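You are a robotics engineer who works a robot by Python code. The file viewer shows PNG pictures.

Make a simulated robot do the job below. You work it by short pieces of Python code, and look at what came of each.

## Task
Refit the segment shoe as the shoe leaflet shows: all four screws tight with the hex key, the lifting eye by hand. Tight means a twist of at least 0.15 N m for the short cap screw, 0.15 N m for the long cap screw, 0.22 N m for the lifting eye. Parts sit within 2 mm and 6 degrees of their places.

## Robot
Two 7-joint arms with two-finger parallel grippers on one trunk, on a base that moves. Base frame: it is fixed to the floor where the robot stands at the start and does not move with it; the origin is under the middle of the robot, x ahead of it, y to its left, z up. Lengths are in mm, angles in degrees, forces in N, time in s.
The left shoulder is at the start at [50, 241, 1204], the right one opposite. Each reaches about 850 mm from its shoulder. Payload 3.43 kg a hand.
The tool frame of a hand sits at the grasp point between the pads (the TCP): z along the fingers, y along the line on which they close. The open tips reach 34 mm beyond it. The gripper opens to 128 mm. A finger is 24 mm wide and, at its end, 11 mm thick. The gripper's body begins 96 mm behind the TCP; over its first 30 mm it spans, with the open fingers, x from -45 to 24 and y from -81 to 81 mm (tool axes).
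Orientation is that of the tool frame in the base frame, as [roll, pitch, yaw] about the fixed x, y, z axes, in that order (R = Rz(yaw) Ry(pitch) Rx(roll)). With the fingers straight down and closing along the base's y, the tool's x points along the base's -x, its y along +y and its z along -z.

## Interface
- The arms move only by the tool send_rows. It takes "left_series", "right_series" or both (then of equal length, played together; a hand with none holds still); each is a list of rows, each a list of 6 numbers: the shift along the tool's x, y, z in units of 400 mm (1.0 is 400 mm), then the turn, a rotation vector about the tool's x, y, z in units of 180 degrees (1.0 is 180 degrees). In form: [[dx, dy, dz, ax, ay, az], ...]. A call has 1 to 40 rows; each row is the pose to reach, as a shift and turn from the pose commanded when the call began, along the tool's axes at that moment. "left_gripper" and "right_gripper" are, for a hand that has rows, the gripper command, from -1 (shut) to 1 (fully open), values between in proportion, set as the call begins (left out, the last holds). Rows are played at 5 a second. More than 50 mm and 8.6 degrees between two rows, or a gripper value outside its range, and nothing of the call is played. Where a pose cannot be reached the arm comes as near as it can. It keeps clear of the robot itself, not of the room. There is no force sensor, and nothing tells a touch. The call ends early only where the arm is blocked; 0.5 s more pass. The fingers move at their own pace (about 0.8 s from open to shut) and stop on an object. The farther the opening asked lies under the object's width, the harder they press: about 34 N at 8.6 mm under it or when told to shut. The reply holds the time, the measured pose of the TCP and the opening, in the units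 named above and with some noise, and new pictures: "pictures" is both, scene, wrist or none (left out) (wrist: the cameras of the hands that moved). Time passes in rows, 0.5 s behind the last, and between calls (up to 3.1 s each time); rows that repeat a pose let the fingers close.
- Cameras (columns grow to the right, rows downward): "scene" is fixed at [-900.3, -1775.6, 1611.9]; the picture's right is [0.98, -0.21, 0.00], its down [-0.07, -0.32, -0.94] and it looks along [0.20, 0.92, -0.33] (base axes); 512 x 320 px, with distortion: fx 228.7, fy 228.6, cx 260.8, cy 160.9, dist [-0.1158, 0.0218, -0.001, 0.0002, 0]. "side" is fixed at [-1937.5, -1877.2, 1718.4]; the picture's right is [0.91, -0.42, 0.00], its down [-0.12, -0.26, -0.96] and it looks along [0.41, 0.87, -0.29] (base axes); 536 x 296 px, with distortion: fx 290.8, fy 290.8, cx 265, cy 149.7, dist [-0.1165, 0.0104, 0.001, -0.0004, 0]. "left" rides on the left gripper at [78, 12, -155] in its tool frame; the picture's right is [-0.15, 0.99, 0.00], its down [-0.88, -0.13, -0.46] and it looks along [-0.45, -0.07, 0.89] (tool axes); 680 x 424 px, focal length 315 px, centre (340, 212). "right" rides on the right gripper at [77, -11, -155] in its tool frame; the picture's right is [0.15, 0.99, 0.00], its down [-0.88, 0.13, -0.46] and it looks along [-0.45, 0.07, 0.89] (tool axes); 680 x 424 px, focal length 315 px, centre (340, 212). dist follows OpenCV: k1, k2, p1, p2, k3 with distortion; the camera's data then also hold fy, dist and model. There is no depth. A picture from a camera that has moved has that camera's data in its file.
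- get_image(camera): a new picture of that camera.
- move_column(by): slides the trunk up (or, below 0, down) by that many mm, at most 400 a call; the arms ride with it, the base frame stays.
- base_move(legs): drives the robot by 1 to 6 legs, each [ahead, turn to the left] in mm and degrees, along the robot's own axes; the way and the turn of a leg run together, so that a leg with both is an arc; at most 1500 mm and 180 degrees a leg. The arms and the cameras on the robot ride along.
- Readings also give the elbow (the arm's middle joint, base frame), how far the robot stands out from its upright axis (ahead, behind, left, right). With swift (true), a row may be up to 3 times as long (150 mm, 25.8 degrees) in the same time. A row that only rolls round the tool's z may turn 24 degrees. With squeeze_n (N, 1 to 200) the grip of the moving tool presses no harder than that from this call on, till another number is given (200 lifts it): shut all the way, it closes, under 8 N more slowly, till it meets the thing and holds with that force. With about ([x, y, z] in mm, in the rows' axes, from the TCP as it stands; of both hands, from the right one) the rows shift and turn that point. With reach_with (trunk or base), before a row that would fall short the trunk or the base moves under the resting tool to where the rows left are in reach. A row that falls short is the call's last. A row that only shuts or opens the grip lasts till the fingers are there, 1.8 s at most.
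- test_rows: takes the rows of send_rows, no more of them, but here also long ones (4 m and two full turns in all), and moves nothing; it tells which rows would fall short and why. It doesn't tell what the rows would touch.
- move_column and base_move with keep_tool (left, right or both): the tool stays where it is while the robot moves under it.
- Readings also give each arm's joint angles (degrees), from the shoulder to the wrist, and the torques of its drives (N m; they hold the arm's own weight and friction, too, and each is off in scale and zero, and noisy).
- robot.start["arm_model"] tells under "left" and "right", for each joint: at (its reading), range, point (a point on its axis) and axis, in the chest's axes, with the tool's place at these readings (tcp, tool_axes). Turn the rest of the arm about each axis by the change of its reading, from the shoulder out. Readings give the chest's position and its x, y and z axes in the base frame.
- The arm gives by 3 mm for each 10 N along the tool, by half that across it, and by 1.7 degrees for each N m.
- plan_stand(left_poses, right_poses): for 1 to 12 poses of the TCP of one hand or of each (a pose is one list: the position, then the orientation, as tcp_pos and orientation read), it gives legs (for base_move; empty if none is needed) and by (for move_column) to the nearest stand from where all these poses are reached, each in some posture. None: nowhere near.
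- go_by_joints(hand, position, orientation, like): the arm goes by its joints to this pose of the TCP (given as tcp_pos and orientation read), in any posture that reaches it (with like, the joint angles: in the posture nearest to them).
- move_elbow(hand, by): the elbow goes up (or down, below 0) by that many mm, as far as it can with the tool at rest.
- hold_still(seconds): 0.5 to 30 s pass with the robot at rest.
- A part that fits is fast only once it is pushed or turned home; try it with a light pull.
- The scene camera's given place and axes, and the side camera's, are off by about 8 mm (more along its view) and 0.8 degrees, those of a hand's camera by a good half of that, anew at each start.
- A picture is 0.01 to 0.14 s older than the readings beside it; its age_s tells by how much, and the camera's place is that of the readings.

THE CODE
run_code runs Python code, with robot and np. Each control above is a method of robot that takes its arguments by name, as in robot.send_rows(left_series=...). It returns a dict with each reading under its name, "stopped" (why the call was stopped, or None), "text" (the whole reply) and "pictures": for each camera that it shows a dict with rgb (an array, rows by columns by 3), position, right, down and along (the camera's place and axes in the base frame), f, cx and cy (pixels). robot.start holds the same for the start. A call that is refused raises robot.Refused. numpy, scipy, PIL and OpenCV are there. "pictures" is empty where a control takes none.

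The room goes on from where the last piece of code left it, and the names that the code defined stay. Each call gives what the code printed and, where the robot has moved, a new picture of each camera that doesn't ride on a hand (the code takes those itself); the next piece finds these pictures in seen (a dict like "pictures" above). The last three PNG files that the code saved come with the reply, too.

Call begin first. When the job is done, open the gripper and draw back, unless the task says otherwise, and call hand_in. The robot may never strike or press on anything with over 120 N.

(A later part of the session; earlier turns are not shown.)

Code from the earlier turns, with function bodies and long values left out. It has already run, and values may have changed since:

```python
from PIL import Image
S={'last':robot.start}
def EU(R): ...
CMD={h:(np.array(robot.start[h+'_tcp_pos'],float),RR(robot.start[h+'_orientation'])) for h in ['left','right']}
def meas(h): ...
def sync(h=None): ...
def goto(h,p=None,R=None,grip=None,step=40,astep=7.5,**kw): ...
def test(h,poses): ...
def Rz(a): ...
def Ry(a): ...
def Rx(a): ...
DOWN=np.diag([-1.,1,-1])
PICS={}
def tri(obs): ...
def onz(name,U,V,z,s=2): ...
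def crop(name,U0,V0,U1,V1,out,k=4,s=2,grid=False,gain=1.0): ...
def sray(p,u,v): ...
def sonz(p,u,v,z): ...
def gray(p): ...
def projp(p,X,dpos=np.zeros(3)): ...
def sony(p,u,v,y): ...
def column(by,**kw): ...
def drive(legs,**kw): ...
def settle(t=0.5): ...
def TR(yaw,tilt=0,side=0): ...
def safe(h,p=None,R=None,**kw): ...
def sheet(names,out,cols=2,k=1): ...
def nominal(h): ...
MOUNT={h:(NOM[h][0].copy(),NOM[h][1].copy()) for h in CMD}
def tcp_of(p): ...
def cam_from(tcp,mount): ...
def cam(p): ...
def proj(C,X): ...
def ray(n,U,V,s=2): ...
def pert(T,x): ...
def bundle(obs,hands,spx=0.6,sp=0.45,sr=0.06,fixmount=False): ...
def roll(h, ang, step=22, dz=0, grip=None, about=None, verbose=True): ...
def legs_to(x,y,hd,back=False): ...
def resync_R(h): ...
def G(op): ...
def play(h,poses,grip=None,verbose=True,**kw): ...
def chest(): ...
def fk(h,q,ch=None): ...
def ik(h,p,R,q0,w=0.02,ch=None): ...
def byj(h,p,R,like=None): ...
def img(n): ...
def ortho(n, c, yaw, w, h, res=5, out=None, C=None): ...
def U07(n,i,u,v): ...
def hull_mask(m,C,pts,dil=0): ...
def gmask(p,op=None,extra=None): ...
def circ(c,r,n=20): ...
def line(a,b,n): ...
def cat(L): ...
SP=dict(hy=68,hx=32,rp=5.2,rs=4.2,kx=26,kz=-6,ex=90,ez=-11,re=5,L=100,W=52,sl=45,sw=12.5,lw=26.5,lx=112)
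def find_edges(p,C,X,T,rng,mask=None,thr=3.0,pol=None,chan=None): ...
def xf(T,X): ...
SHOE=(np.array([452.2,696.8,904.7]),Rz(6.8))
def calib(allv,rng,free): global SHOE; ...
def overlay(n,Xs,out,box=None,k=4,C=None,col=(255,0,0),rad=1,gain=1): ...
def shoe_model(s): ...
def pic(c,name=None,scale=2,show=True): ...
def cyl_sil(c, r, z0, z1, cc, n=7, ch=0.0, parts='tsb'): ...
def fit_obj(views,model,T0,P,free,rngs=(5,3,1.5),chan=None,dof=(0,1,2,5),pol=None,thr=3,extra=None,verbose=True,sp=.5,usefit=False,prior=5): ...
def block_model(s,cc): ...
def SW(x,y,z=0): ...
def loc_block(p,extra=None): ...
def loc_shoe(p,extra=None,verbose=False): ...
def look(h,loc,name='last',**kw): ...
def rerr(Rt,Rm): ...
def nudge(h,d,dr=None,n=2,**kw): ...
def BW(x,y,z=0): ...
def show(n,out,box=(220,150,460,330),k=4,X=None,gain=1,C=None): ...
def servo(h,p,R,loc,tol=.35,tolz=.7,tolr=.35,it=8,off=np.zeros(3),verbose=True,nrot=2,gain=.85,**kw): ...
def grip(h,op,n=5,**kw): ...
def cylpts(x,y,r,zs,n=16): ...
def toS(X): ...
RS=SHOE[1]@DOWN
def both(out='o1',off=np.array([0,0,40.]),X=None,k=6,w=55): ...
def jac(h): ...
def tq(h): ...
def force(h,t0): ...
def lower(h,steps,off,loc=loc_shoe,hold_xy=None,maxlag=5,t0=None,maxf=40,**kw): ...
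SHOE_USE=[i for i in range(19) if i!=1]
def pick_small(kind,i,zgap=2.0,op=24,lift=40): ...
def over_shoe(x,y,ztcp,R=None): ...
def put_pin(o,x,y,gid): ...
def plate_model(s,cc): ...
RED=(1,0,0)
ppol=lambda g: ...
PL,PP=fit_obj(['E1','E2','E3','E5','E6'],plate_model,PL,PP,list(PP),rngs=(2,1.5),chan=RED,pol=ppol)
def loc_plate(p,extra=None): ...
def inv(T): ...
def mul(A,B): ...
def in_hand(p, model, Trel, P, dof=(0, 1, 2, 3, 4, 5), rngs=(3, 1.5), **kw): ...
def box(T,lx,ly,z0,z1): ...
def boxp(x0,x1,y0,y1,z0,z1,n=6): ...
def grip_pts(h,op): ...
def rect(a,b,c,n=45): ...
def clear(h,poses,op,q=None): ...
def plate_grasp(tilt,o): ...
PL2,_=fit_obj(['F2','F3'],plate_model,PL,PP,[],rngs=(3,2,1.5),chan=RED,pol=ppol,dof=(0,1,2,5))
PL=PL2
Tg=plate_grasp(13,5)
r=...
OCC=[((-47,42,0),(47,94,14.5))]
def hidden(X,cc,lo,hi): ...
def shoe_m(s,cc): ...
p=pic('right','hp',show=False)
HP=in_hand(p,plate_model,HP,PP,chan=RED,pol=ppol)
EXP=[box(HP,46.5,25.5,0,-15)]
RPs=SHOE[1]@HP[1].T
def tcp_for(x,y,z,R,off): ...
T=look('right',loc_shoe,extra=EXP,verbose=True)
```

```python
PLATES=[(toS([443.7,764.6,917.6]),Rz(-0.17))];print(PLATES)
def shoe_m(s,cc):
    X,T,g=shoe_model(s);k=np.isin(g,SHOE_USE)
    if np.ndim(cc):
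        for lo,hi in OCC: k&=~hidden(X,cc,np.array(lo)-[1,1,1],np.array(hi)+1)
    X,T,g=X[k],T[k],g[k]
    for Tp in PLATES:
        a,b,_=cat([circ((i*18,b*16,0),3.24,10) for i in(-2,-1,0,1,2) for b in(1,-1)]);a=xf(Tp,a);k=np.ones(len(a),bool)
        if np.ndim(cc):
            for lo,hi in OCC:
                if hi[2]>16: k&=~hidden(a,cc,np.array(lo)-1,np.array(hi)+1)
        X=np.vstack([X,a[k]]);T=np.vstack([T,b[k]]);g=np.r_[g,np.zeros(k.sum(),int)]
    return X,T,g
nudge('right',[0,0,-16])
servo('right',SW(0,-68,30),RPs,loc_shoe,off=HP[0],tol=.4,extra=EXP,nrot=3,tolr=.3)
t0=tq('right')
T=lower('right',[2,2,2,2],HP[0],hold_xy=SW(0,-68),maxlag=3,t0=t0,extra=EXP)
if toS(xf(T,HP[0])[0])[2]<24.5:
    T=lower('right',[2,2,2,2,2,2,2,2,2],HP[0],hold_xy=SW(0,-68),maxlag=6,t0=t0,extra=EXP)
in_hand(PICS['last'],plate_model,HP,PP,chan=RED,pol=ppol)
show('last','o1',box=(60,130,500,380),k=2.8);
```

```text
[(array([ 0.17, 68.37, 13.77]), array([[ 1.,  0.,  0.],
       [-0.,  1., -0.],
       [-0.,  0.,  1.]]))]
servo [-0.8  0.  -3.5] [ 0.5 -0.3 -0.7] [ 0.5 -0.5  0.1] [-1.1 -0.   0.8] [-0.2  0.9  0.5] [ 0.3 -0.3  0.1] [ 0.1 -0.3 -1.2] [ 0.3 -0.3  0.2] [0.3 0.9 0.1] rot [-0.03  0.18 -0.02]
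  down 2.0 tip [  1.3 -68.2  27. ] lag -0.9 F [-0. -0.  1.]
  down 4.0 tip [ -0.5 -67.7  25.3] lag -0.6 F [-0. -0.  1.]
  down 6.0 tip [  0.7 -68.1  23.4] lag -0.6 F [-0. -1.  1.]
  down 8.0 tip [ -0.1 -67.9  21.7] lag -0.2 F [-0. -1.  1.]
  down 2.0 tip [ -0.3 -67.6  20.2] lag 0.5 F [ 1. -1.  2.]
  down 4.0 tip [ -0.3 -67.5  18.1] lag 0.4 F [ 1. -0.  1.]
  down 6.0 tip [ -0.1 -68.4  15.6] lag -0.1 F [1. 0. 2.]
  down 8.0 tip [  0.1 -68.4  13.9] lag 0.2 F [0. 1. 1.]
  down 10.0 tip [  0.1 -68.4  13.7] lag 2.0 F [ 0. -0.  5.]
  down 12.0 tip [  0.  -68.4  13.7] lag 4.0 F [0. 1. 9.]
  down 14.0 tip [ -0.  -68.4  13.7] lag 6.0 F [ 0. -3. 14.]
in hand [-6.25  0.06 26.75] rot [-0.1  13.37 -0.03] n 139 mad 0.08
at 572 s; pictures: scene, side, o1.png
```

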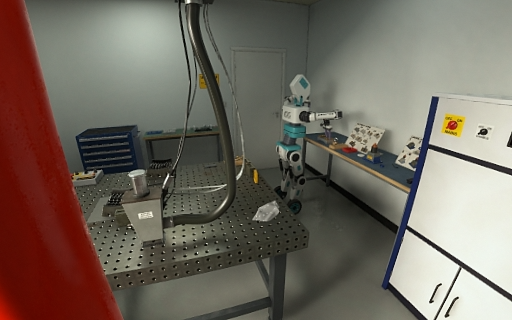

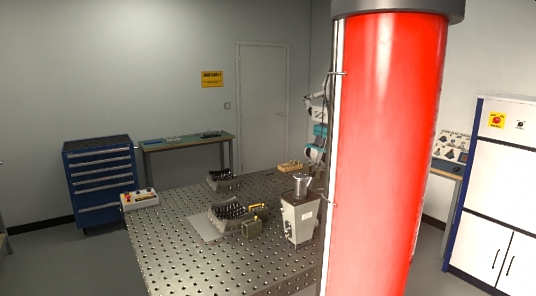

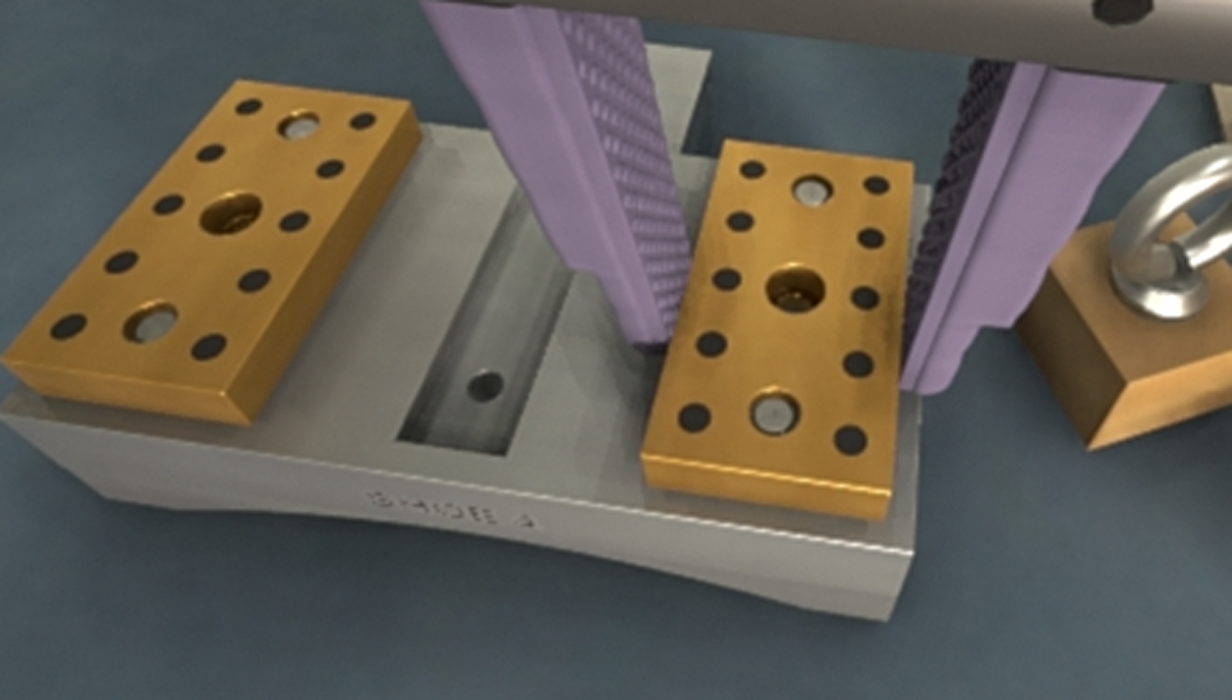

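```python
nudge('right',[0,0.3,5]);grip('right',68,4)
nudge('right',[0,0,20]);goto('right',SW(0,-40,120),RS,verbose=False);grip('right',128,3);settle()
OCC.append(((-47,-94,0),(47,-42,14.5)));SHOE_USE=[i for i in SHOE_USE if i not in(4,5)]
look('right',loc_shoe)
Tp,_=fit_obj(['last'],plate_model,(SW(0,-68,13.8),SHOE[1]),PP,[],rngs=(2,1.5),chan=RED,pol=ppol,usefit=True,sp=.01)
PLATES.append(mul(inv(SHOE),Tp));print(PLATES[1][0],EU(PLATES[1][1]))
show('last','o1',box=(120,130,560,400),k=2);
safe('right',[380,500,1150],TR(9))
roll('left',-230)
safe('left',[330,960,1170])
r=drive(legs_to(30,20,-20))
```

```text
opening 67.6
opening 127.9
n 150 mad 0.07 pose [459.2  629.74 917.26] [ 0.05 -0.16  6.58] {}
[  0.03 -67.38  13.54] [-0.   -0.   -0.04]
right t 579.9 pos [ 378.   498.7 1149.7] ori [-179.8    0.2 -171.2] err [-2.  -1.3 -0.3] [-0.17 -0.23 -0.2 ] open 127.9 q [ 122.5   59.4  -91.1  119.6  -62.1  104.8 -116. ]
left t 583.1 pos [ 299.9 1013.5 1199. ] ori [179.9   0.1  58.8] err [2.78 3.34 0.9 ] [-0.14 -0.03  0.1 ] open 127.9 q [ 152.3   55.9 -120.5  111.8  -51.7  100.5  100.1]
left t 584.0 pos [ 331.8  963.2 1171.4] ori [-179.8    0.    58.6] err [1.8 3.2 1.4] [ 0.1   0.17 -0.1 ] open 127.9 q [ 145.4   46.4 -119.1  110.8  -51.8   91.8  104.7]
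robot [42.9, 26.2, -18.6] stands [452.0, 280.0, 526.0, 559.0] chest [42.9, 28.2, 1206.3]
left t 595.9 pos [ 462.2  114.4 1172.2] ori [179.9   0.1  30.7] err [3.08 2.   1.4 ] [-0.14  0.03 -0.4 ] open 127.9 q [ 145.3   46.8 -118.9  111.   -51.9   91.8  104.7]
right t 595.9 pos [ 285.4 -317.6 1148.2] ori [-179.9    0.2  161.3] err [-2.42 -0.09 -0.5 ] [-0.16 -0.16 -0.1 ] open 127.9 q [ 122.1   59.4  -91.   119.7  -62.2  104.7 -116.4]
at 596 s; pictures: scene, side, o1.png
```

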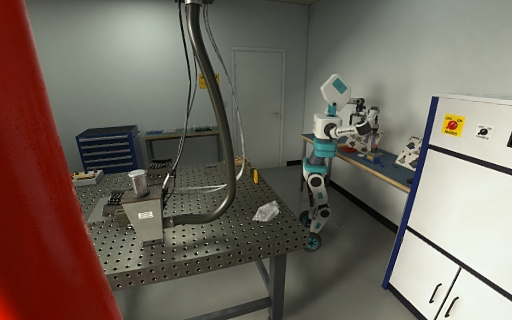

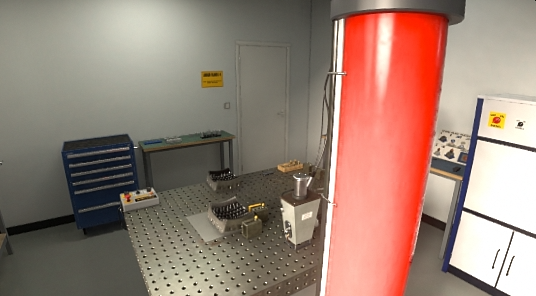

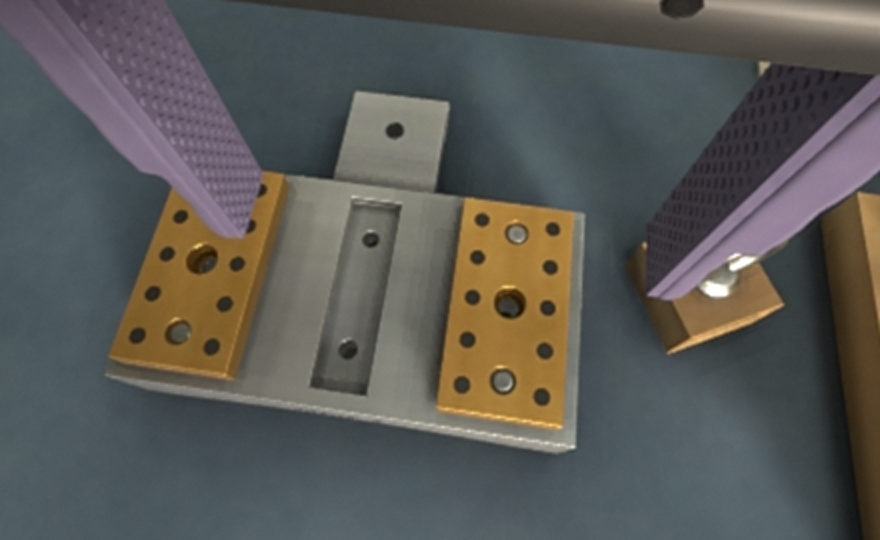

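```python
r=drive([[140,0]]);sync()
safe('left',[660,-170,1130],TR(-118))
safe('left',[690,-190,960],TR(-118),step=20);settle();pic('left','K0',show=False)
safe('left',[690,-195,935],TR(-170),step=20);settle();pic('left','K1',show=False)
safe('left',[705,-185,925],TR(-118),step=20);settle();pic('left','K2',show=False)
safe('right',[540,-500,1060],TR(7))
safe('right',[570,-533,960],TR(7),step=20);settle();pic('right','K3',show=False)
sheet(['K0','K1','K2','K3'],'s1');print(S['last']['right_elbow'],S['last']['left_elbow'])
```

```text
robot [170.3, -16.1, -18.5] stands [452.0, 280.0, 526.0, 559.0] chest [171.0, -15.5, 1206.6]
left t 598.5 pos [ 591.6   71.  1172.6] ori [179.9   0.1  30.7] err [3.07 2.01 1.4 ] [-0.14  0.03 -0.5 ] open 127.9 q [ 145.4   46.8 -118.9  111.   -51.9   91.8  104.7]
right t 598.5 pos [ 415.2 -361.2 1148. ] ori [-179.9    0.2  161.4] err [-2.42 -0.09 -0.5 ] [-0.16 -0.16 -0.1 ] open 127.9 q [ 122.1   59.4  -91.   119.7  -62.2  104.7 -116.4]
left t 600.4 pos [ 659.6 -167.4 1130.5] ori [179.9  -0.1  62.2] err [-0.4  2.6  0.5] [ 0.04 -0.14  0.2 ] open 127.9 q [ 126.1    1.6 -120.3   63.7  -45.2   84.7  130.8]
left t 602.8 pos [ 691.2 -188.6  958.8] ori [-180.    -0.1   62.1] err [ 1.2  1.4 -1.2] [ 0.09 -0.05  0.1 ] open 127.9 q [ 107.5   -3.2 -127.1   58.4  -53.1   69.9  129.8]
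left t 605.7 pos [ 689.1 -195.   932.8] ori [-179.8    0.    10.2] err [-0.9  0.  -2.2] [0.2  0.04 0.2 ] open 127.9 q [ 101.7   -2.8 -121.5   56.7  -61.3   71.3   80.2]
left t 608.1 pos [ 703.6 -183.4  923.3] ori [-179.8    0.2   62.4] err [-1.4  1.6 -1.7] [-0.08  0.27  0.4 ] open 127.9 q [ 102.    -2.7 -126.3   55.1  -56.8   68.7  128.4]
STOPPED None | ['right hand out of reach, approached as far as the arm can: row 6 (row 6: joint 7 at its end (1 is at the shoulder); short by 5.0 mm and 1.0 degrees)']
right t 610.4 pos [ 538.4 -499.7 1059.4] ori [-179.8    0.1 -173.5] err [0. 0. 0.] [0. 0. 0.] open 127.9 q [ 100.9   54.7  -89.9   86.8  -84.3   99.2 -172.6]
NOT MOVED: right hand would fall short: row 1, 2 (row 1: joint 7 at its end (1 is at the shoulder); short by 44.0 mm and 1.0 degrees; another posture of the arm reaches the last pose; with reach_with the robot looks for a place from which the rows are in reach)
[245.9, -550.1, 1242.8] [573.8, 71.9, 1258.7]
at 611 s; pictures: scene, side, s1.png
```

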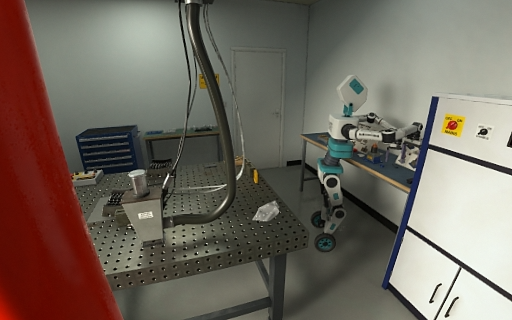

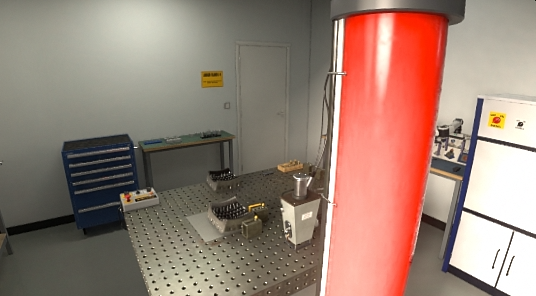

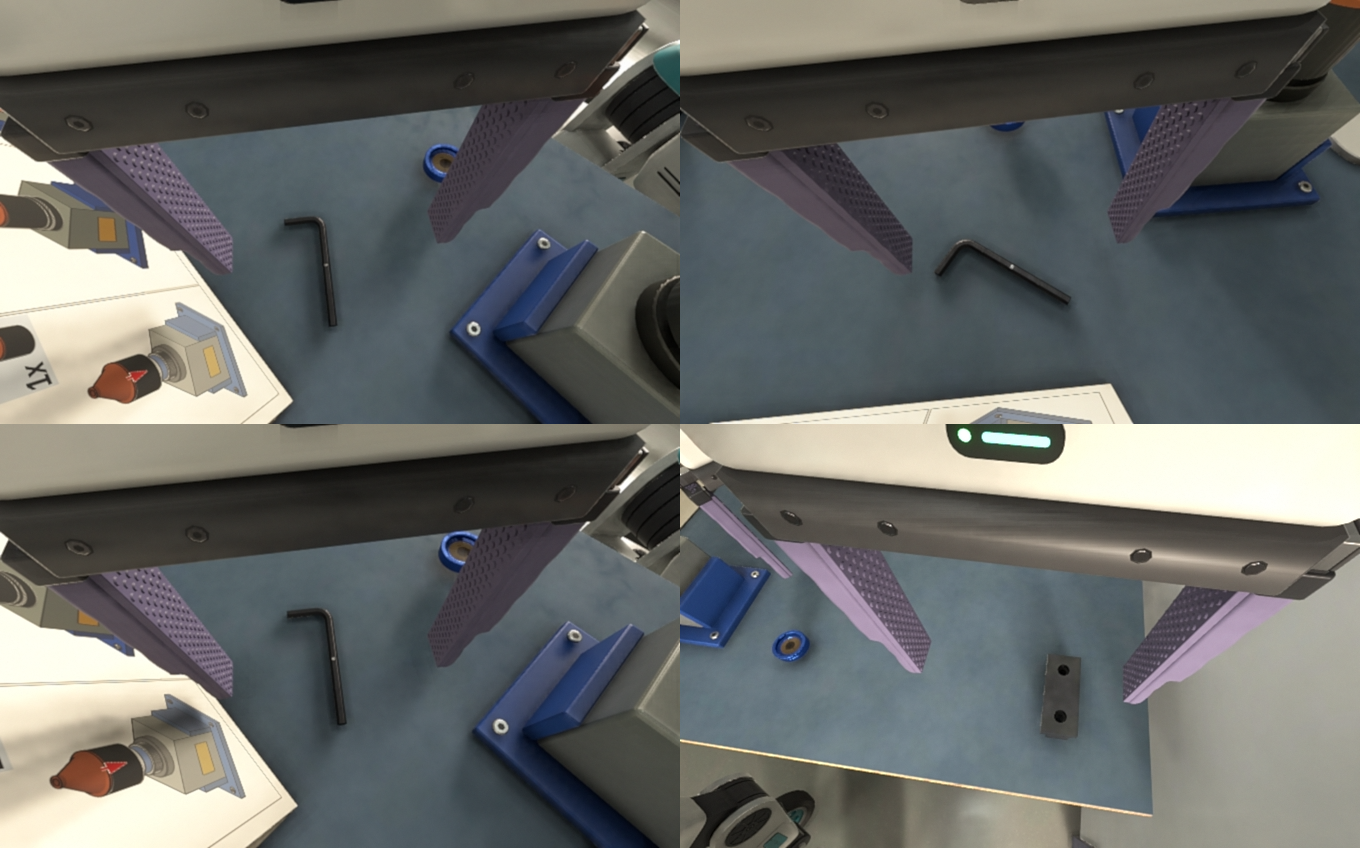

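```python
kc=np.array([700,-200,863.])
a=ortho('K2',kc,-118,80,120,9);b=ortho('K1',kc,-118,80,120,9)
Image.fromarray((255*(np.hstack([a,b])/255.)**.6).astype(np.uint8)).save('o1.png')
```

```text
at 611 s; pictures: o1.png
```

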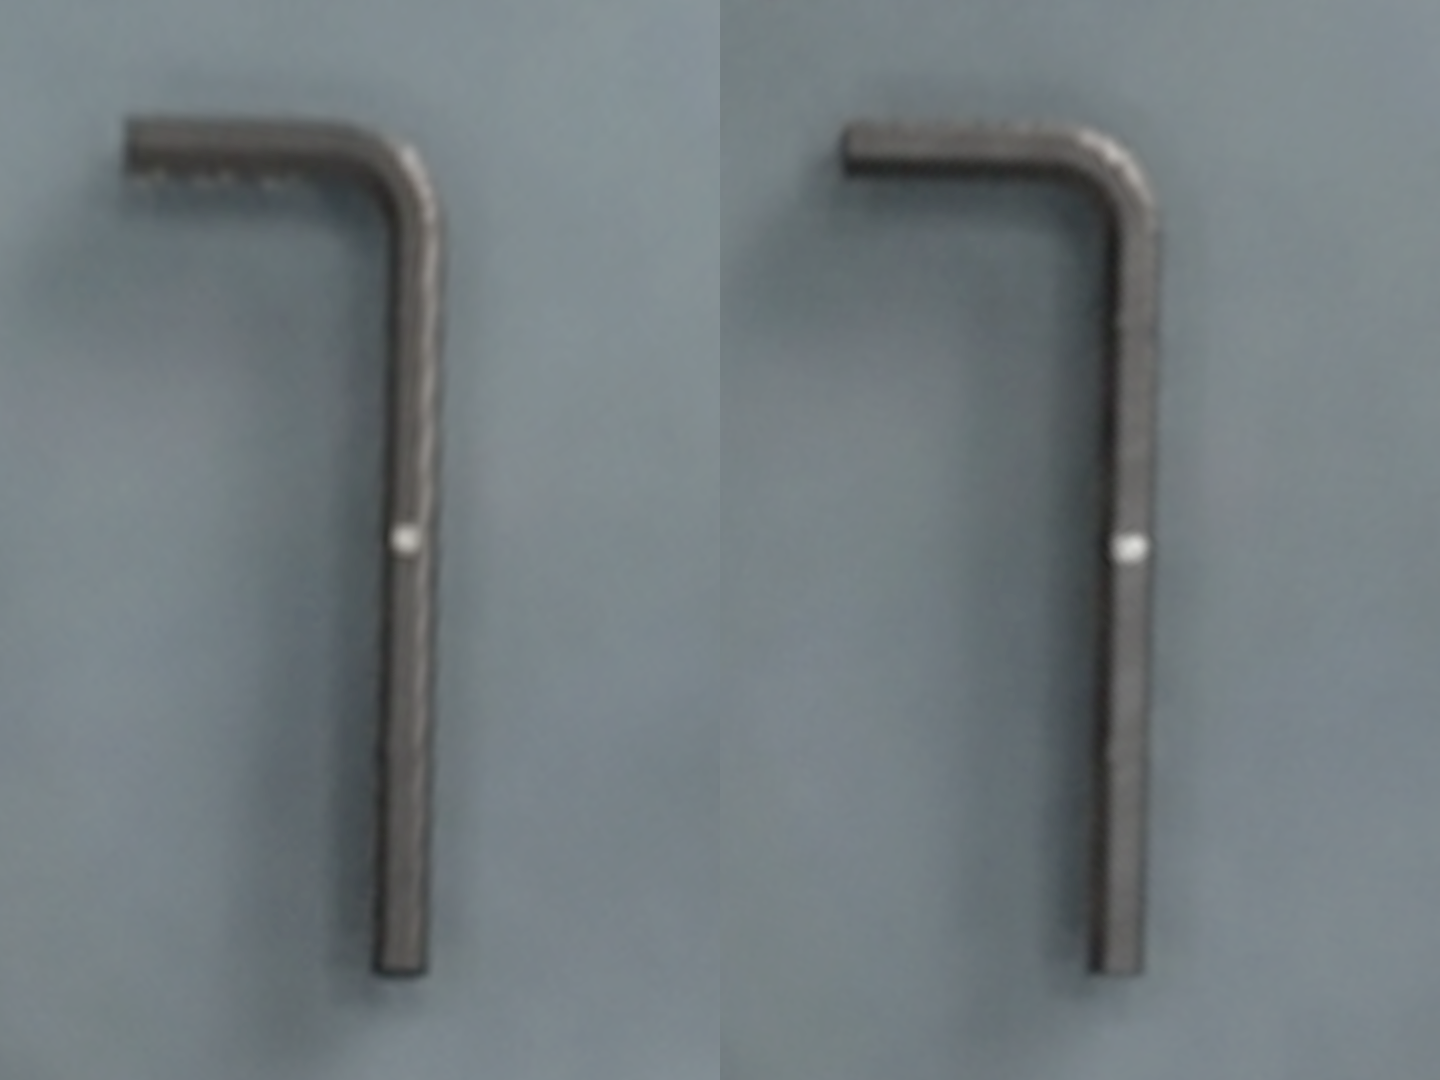

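```python
ex=Rz(-118)@[0,-1,0];ey=Rz(-118)@[-1,0,0]
KEND=kc+4.6*ex+48*ey;KCOR=kc+6.3*ex-43.3*ey;kd=(KCOR-KEND)/np.linalg.norm(KCOR-KEND);KYAW=np.degrees(np.arctan2(kd[1],kd[0]))
print(KEND,KCOR,KYAW)
def loc_read(p,**kw): p['fit']=tcp_of(p);return p['fit']
gp=KEND+22*kd;KGRASP=(np.array([gp[0],gp[1],895.3]),TR(KYAW))
goto('left',KGRASP[0]+[0,0,15],KGRASP[1],grip=G(22),step=8,verbose=False);settle()
servo('left',KGRASP[0]+[0,0,8],KGRASP[1],loc_read,tol=1,tolz=1,it=3)
a=show('last',None,box=(270,170,410,310),k=4.5,gain=1.5)
t0=tq('left')
for i in range(6):
    nudge('left',[0,0,-2]);z=tcp_of(pic('left'))[0][2];F=force('left',t0);print(CMD['left'][0][2].round(1),z.round(1),F.round(0))
    if F[2]>6: break
pic('left','last',show=False);b=show('last',None,box=(270,170,410,310),k=4.5,gain=1.5)
Image.fromarray(np.hstack([a,b])).save('o1.png')
```

```text
[ 718.47 -155.46  863.  ] [ 674.11 -235.27  863.  ] -119.06672038258532
servo [ 1.4 -0.2 -6.2] [ 0.7 -0.7 -0.1] rot [-0.05 -0.17 -0.09]
903.0 902.2 [ 0. -0. -1.]
901.0 899.0 [-0.  0.  0.]
899.0 897.1 [-0.  0.  0.]
897.0 895.5 [-0.  0.  0.]
895.0 893.9 [-0.  0.  2.]
893.0 893.8 [-1.  1.  7.]
at 616 s; pictures: scene, side, o1.png
```

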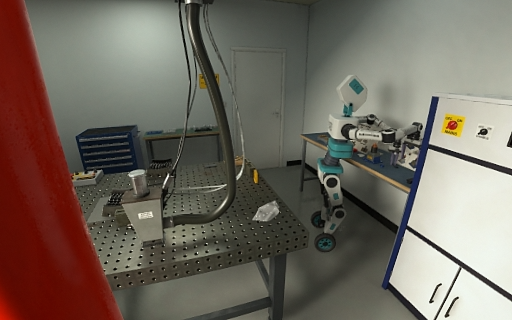

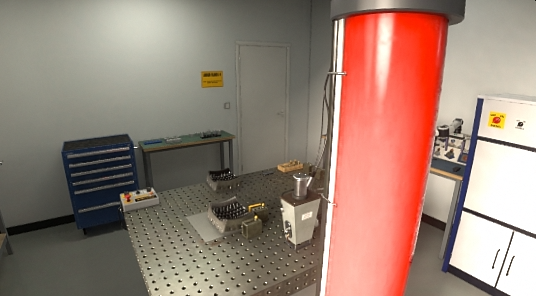

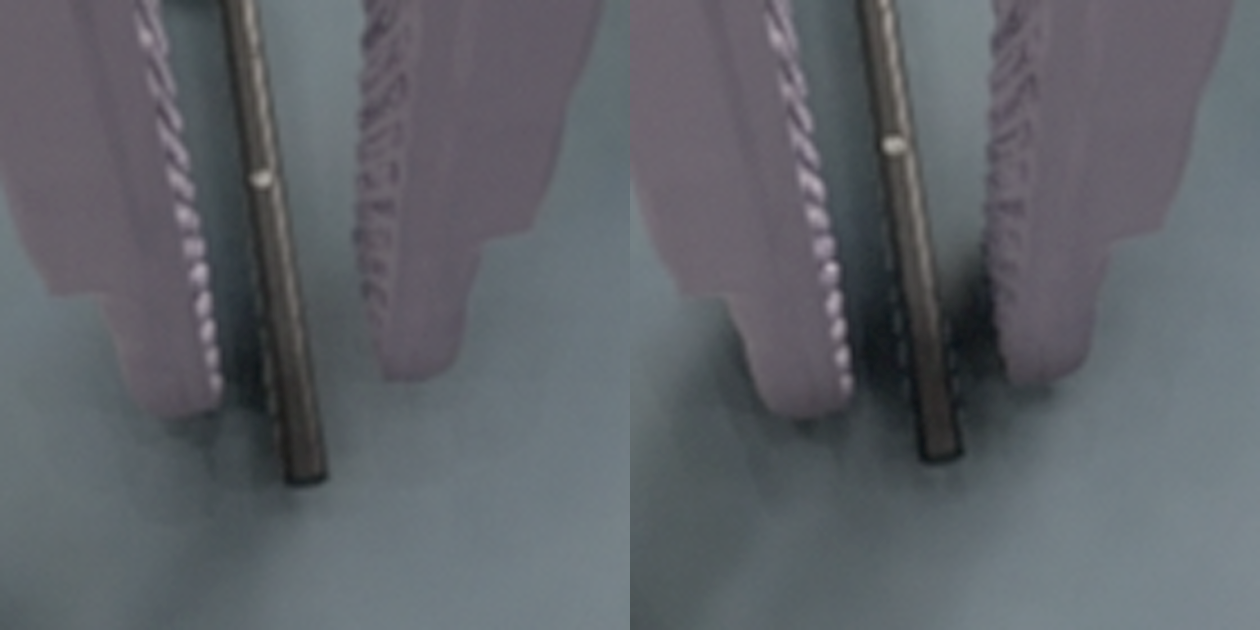

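```python
nudge('left',[0,0,2.6]);print(meas('left')[0],force('left',t0))
KGRASP=(np.array([meas('left')[0][0],meas('left')[0][1],894.3]),KGRASP[1])
grip('left',0,6)
pic('left','last',show=False);a=show('last',None,box=(250,120,410,310),k=4,gain=1.5)
nudge('left',[0,0,25]);settle();print(S['last']['left_opening'])
pic('left','last',show=False);b=show('last',None,box=(250,120,410,310),k=4,gain=1.5)
Image.fromarray(np.hstack([a,b])).save('o1.png')
```

```text
[ 707.9 -173.6  894. ] [-0.   -0.42  0.43]
opening 5.5
5.5
at 620 s; pictures: scene, side, o1.png
```

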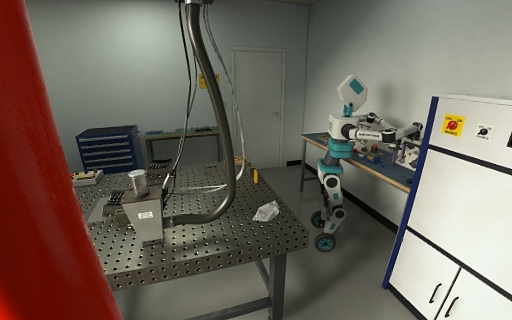

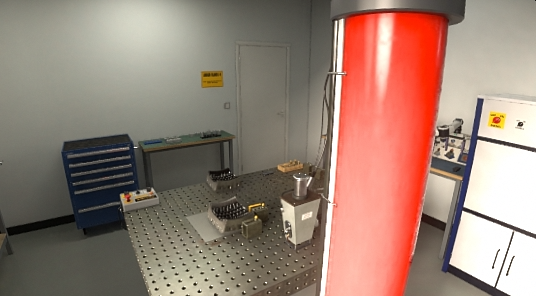

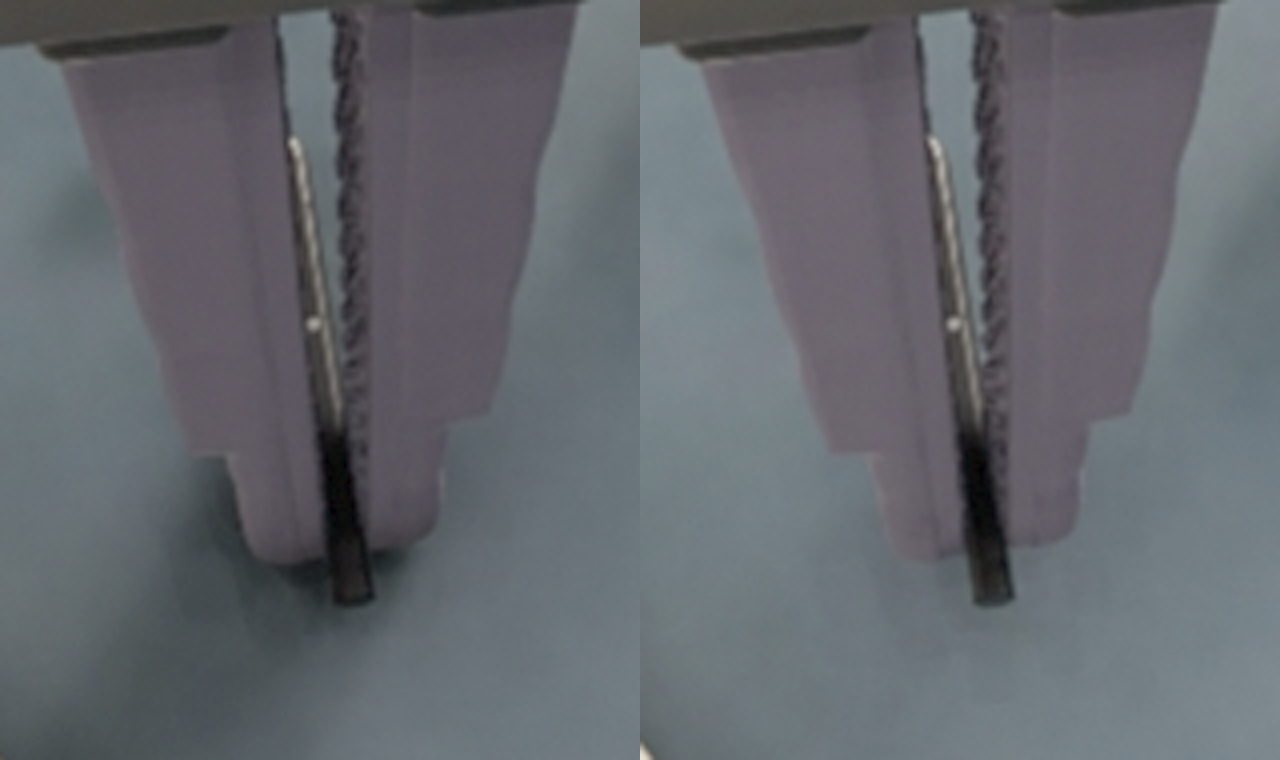

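```python
safe('left',[690,-170,1130],step=25)
safe('left',[560,110,1160],TR(-130),step=30)
sync('right')
roll('right',90,verbose=False)
safe('right',[560,-515,980],TR(-85),step=20);settle();pic('right','K4',show=False)
safe('right',[585,-532,960],TR(-173),step=20);settle();pic('right','K5',show=False)
a=ortho('K4',[577,-534,887.8],7.5,80,130,7);b=ortho('K5',[577,-534,887.8],7.5,80,130,7)
Image.fromarray((255*(np.hstack([a,b])/255.)**.6).astype(np.uint8)).save('o1.png');print(S['last']['left_opening'])
```

```text
left t 622.3 pos [ 688.2 -171.6 1129. ] ori [-179.9    0.    60.9] err [-1.8 -1.6 -1. ] [ 0.05  0.09 -0.03] open 5.5 q [ 120.7    0.4 -116.9   54.5  -50.1   89.   125.9]
left t 624.9 pos [ 556.4  109.9 1160.4] ori [-179.9   -0.1   50.2] err [-3.6 -0.1  0.4] [0.14 0.01 0.2 ] open 5.5 q [ 148.8   56.2 -118.4  121.4  -52.9   94.4  127.4]
right t 627.9 pos [ 558.7 -512.9  983.5] ori [-179.8   -0.2   94.9] err [-1.3  2.1  3.5] [ 0.18  0.22 -0.1 ] open 127.9 q [ 93.4  52.4 -93.   81.2 -87.7  90.3 -84.7]
right t 631.1 pos [ 583.4 -529.9  962.4] ori [-179.8    0.2    7. ] err [-1.6  2.1  2.4] [ 0.17  0.22 -0.  ] open 127.9 q [ 91.   47.7 -93.6  71.3 -88.2  87.7  -2. ]
5.5
at 632 s; pictures: scene, side, o1.png
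```

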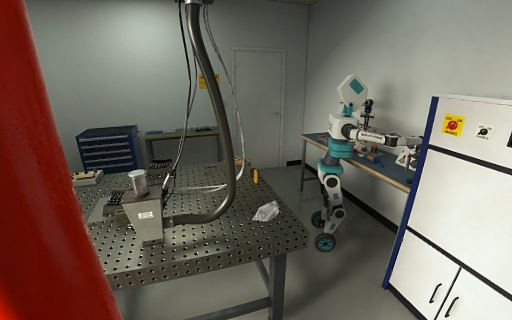

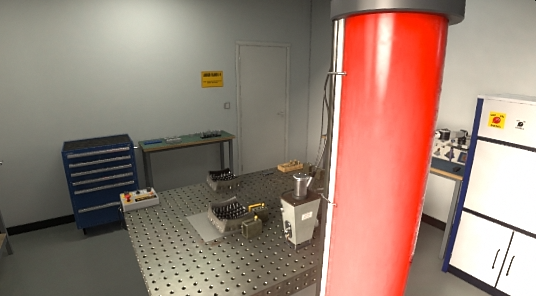

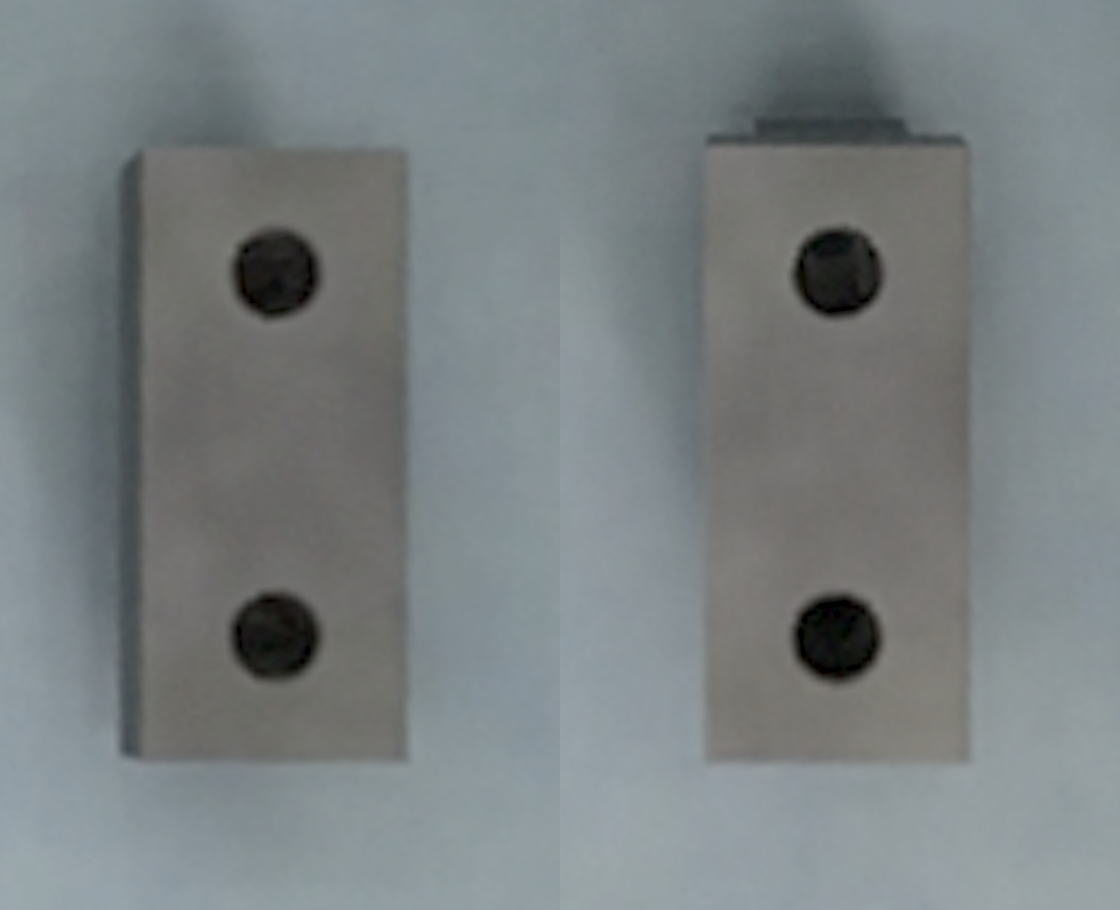

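```python
KP=dict(L=44,W=19,r=6.5,hx=26)
def bar_model(s,cc):
    L=[circ((a*s['hx'],0,0),s['r'],24) for a in(1,-1)]
    l,w=s['L'],s['W'];c=[(-l,-w,0),(l,-w,0),(l,w,0),(-l,w,0)]
    for i,(nx,ny,dd) in enumerate([(0,-1,w),(1,0,l),(0,1,w),(-1,0,l)]):
        if cc[0]*nx+cc[1]*ny<dd-3: L.append(line(c[i],c[(i+1)%4],16))
    return cat(L)
bpol=lambda g:np.where(g<2,1,0)
KB,KP=fit_obj(['K3','K4','K5'],bar_model,(np.array([577,-534,887.8]),Rz(7.5)),KP,[],rngs=(3,2),pol=bpol,thr=2)
KB,KP=fit_obj(['K3','K4','K5'],bar_model,KB,KP,['L','W','r'],rngs=(1.5,),pol=bpol,thr=2)
def loc_bar(p,extra=None):
    fit_obj([p],bar_model,KB,KP,[],rngs=(4,1.5),pol=bpol,dof=(),verbose=False,sp=1.0,thr=2); return p['fit']
Rg=KB[1]@Rz(180)@DOWN
goto('right',KB[0]+[0,0,48],Rg,grip=G(60),step=10,verbose=False)
servo('right',KB[0]+[0,0,45],Rg,loc_bar,tol=.8,tolz=1)
nudge('right',[0,0,-22])
T=servo('right',KB[0]+[0,0,22.5],Rg,loc_bar,tol=.6,tolz=.8)
grip('right',15,6)
nudge('right',[0,0,10]);nudge('right',[0,0,40]);settle()
p=pic('right','hp',show=False)
HK=in_hand(p,bar_model,mul(inv(T),(KB[0],KB[1]@Rz(180))),KP,pol=bpol,thr=2)
overlay('hp',xf(HK,bar_model(KP,xf(inv(HK),MOUNT['right'][0])[0])[0]),'o1',C=MOUNT['right'],k=4,gain=1.4);
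```

```text
n 271 mad 0.11 pose [ 577.02 -533.92  887.61] [0.   0.   7.38] {}
n 268 mad 0.1 pose [ 577.01 -533.88  887.8 ] [0.   0.   7.38] {'L': 43.97, 'W': 18.98, 'r': 6.39}
servo [ 0.2 -3.5 -6.2] [-0.3 -0.5 -1.1] [-0.4 -0.4  0. ] rot [-0.2  -0.2  -0.09]
servo [0.3 0.5 0.1] [-0.7 -0.8 -0. ] [-0.6 -0.3 -0. ] [1.5 0.2 1. ] [ 0.4 -0.6 -0.1] [-0.6 -0.3 -0.1] [-0.4  0.5 -0. ] [ 0.5  0.4 -0.2] [ 0.6  0.4 -0.1] rot [-0.07  0.28 -0.19]
opening 37.4
in hand [ 0.12  0.08 23.08] rot [-0.05 -0.35 -0.1 ] n 78 mad 0.13
at 646 s; pictures: scene, side, o1.png
```

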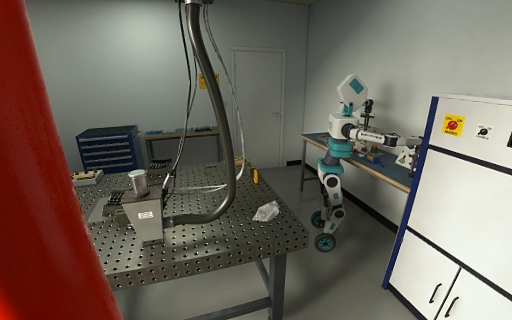

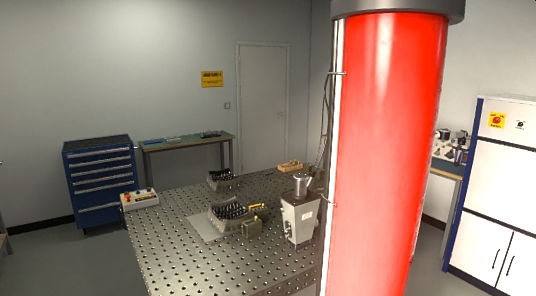

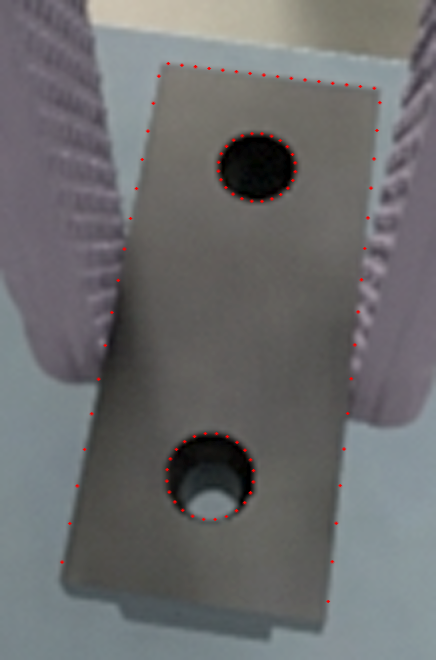

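```python
safe('right',[560,-500,1080],step=25)
safe('right',[440,-360,1150],TR(-100),step=30)
safe('right',[440,-360,1150],TR(-18))
r=drive([[-150,0]])
if not r['stopped']: r=drive(legs_to(40,720,7))
print(S['last']['left_opening'],S['last']['right_opening'])
```

```text
right t 647.4 pos [ 558.6 -497.5 1084.8] ori [-179.9    0.     7.1] err [-1.4  2.5  4.8] [ 0.06  0.25 -0.27] open 37.4 q [102.5  50.  -89.1  80.2 -83.7 101.6   4.9]
right t 649.8 pos [ 437.6 -356.8 1152.8] ori [-179.6    0.    80.2] err [-2.4  3.2  2.8] [0.07 0.39 0.2 ] open 37.4 q [113.7  55.4 -82.4 115.2 -64.9 108.3 -34.1]
right t 652.3 pos [ 439.1 -357.2 1153.5] ori [180.   -0.3 162. ] err [-0.9  2.8  3.5] [ 0.09  0.29 -0.  ] open 37.4 q [ 113.9   55.2  -82.5  114.7  -65.   108.2 -116.3]
robot [29.4, 33.7, -19.0] stands [410.0, 280.0, 557.0, 548.0] chest [26.4, 32.5, 1206.2]
left t 655.0 pos [ 412.1  159.8 1161.5] ori [179.9  -0.2  50.3] err [-3.01 -0.97  1.1 ] [ 0.09 -0.21  0.8 ] open 5.5 q [ 149.5   55.9 -119.2  121.2  -52.6   94.1  127.2]
right t 655.0 pos [ 294.7 -307.9 1151.9] ori [179.9  -0.4 161.9] err [-0.88  2.81  3.5 ] [0.22 0.35 0.4 ] open 37.4 q [ 113.9   55.2  -82.5  114.7  -65.   108.2 -116.1]
robot [44.8, 731.5, 7.2] stands [410.0, 280.0, 556.0, 548.0] chest [44.0, 734.1, 1207.3]
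left t 667.9 pos [ 337.9 1015.3 1160.3] ori [180.   -0.1  76.1] err [-2.27 -2.2   1.1 ] [ 0.1  -0.02  0.4 ] open 5.5 q [ 149.3   55.8 -119.1  121.2  -52.7   94.1  127.2]
right t 667.9 pos [ 433.7  543.4 1153.1] ori [ 179.8   -0.4 -172.4] err [-2.03  2.13  3.5 ] [ 0.14  0.42 -0.1 ] open 37.4 q [ 113.7   55.2  -82.3  114.7  -65.   108.3 -116. ]
5.5 37.4
at 668 s; pictures: scene, side
```

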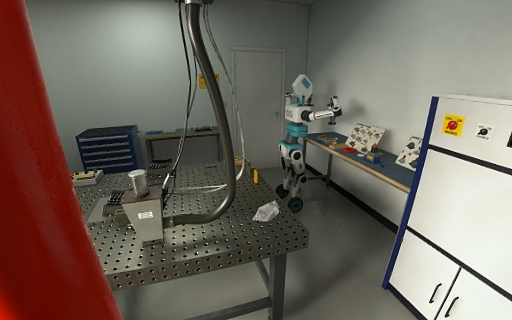

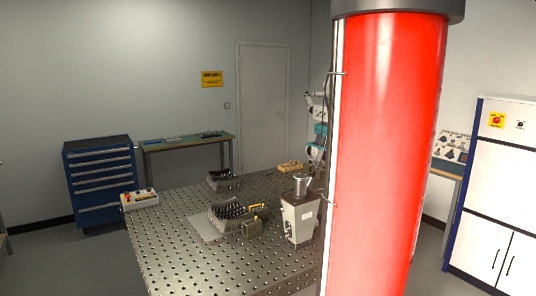

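```python
sync()
p=pic('right','hp',show=False);HK=in_hand(p,bar_model,HK,KP,pol=bpol,thr=2)
EXK=[box(HK,44.5,19.5,0,-29)]
RK=SHOE[1]@HK[1].T
safe('right',tcp_for(0,0,130,RK,HK[0]),RK,step=25)
goto('right',tcp_for(0,0,52,RK,HK[0]),step=12);settle()
T=look('right',loc_shoe,extra=EXK,verbose=True);print(T[0]-tcp_of(PICS['last'])[0])
show('last','o2',box=(130,130,560,400),k=2.3,X=xf(SHOE,shoe_m(SP,toS(cam('last')[0]))[0]))
nudge('right',[0,0,-16])
servo('right',SW(0,0,32),RK,loc_shoe,off=HK[0],tol=.35,extra=EXK,nrot=3,tolr=.25)
t0=tq('right')
T=lower('right',[2,2,1.5,1.5,2,2,2,2,2],HK[0],hold_xy=SW(0,0),maxlag=4,t0=t0,extra=EXK)
in_hand(PICS['last'],bar_model,HK,KP,pol=bpol,thr=2)
show('last','o1',box=(150,130,540,380),k=3,gain=1.2);
```

```text
in hand [ 0.43  0.07 22.03] rot [0.15 0.43 0.05] n 78 mad 0.2
right t 670.1 pos [ 450.3  695.2 1055.3] ori [-179.9    0.6 -173.4] err [-1.01 -1.21 -0.5 ] [-0.29 -0.04 -0.07] open 37.4 q [ 102.9   30.   -89.2  108.8  -77.7   93.2 -100.4]
right t 672.1 pos [452.8 695.4 977.3] ori [-179.9    0.6 -173.3] err [ 1.28 -1.1  -0.5 ] [-0.29 -0.04  0.03] open 37.4 q [ 96.6  30.2 -95.5 110.7 -86.1  85.9 -99.5]
n 209 mad 0.11 pose [451.45 696.68 903.77] [ 0.05 -0.16  6.62] {}
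[-0.02 -0.11 -0.7 ]
servo [-0.4  1.  -1. ] [ 0.2  0.4 -0.7] [ 0.7 -0.9 -0.1] [-0.3  0.5 -0.2] [ 0.3 -0.8 -0.5] [-1.2  0.8 -0. ] [ 0.6 -0.2 -1.2] [ 0.2 -1.   0.5] [0.1 0.1 0.5] rot [-0.25  0.14  0.04]
  down 2.0 tip [ 0.3 -0.3 29.5] lag 0.0 F [-0. -1.  1.]
  down 4.0 tip [ 0.8  0.5 27.8] lag 0.4 F [ 0.  0. -0.]
  down 5.5 tip [ 1.2  0.4 27.6] lag 1.6 F [-0. -1.  3.]
  down 7.0 tip [ 0.2  0.2 26.4] lag 1.9 F [-0. -1.  3.]
  down 9.0 tip [ 0.  -0.3 23.9] lag 1.4 F [-0.  0.  4.]
  down 11.0 tip [ 0.2 -0.2 23.6] lag 3.1 F [ 0. -0.  8.]
  down 13.0 tip [ 0.4 -0.2 23.2] lag 4.8 F [ 0. -1. 12.]
in hand [ 0.62  0.02 22.4 ] rot [-0.14 -0.24  0.07] n 77 mad 0.17
at 683 s; pictures: scene, side, o2.png, o1.png
```

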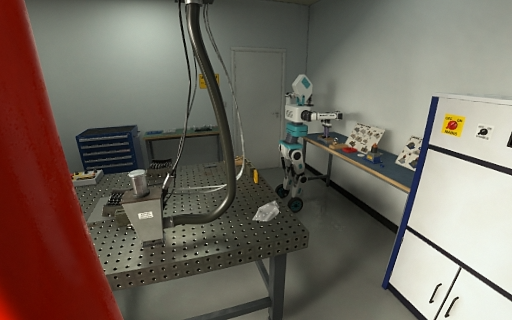

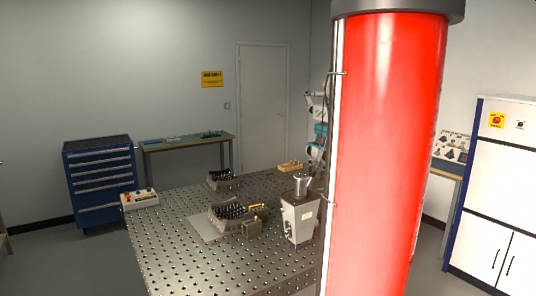

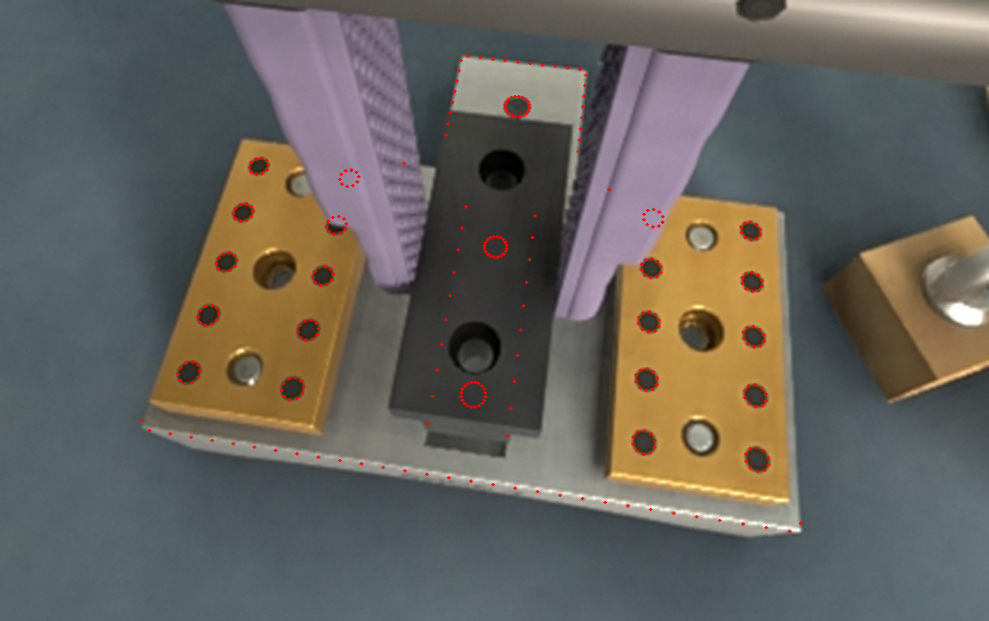

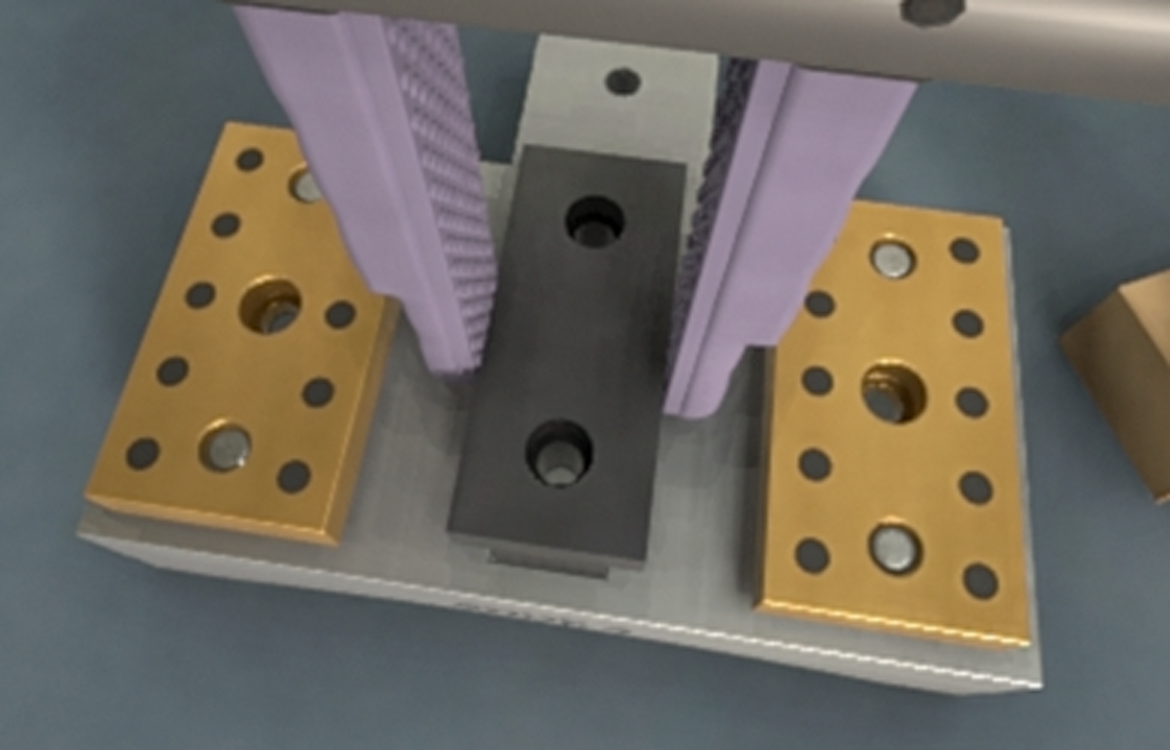

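```python
T=lower('right',[2,2],HK[0],maxlag=6,t0=t0,extra=EXK)
nudge('right',[0,0,7]);grip('right',50,4)
nudge('right',[0,0,20]);goto('right',SW(0,0,95),RS,verbose=False);grip('right',128,3)
OCC.append(((-44,-19,0),(44,19,23.5)));SHOE_USE=[i for i in SHOE_USE if i not in(6,7,14,15)]
nm=[]
for i,yw in enumerate([0,-90,-180]):
    safe('right',SW(0,0,95),Rz(yw)@RS,verbose=False);settle();look('right',loc_shoe,'H%d'%i);nm.append('H%d'%i)
Tb,_=fit_obj(nm,bar_model,(SW(0,0,23),SHOE[1]),KP,[],rngs=(2,1.5),pol=bpol,thr=2,usefit=True,sp=.02,dof=range(6))
BAR=mul(inv(SHOE),Tb);print('bar',BAR[0],EU(BAR[1]))
for i in range(2):
    Tp,_=fit_obj(nm,plate_model,mul(SHOE,PLATES[i]),PP,[],rngs=(2,1.5),chan=RED,pol=ppol,usefit=True,sp=.02,dof=range(6));Q=mul(inv(SHOE),Tp);print('plate',Q[0],EU(Q[1]))
show('H1','o1',box=(180,130,520,424),k=3,gain=1.2);
```

```text
down 2.0 tip [ 0.3 -0.2 23.2] lag 2.0 F [ 0. -3. 19.]
  down 4.0 tip [ 0.3 -0.1 23.2] lag 3.9 F [-0. -4. 23.]
opening 49.6
opening 127.7
n 285 mad 0.17 pose [451.58 696.64 926.17] [ 0.31 -0.01  6.76] {}
bar [ 0.19 -0.03 22.4 ] [0.26 0.15 0.14]
n 373 mad 0.1 pose [443.69 764.65 917.4 ] [-0.11  0.06  6.49] {}
plate [ 0.17 68.42 13.58] [-0.16  0.22 -0.13]
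n 366 mad 0.08 pose [459.14 629.69 917.33] [0.1  0.11 6.54] {}
plate [ -0.05 -67.41  13.61] [ 0.06  0.27 -0.08]
at 698 s; pictures: scene, side, o1.png
```

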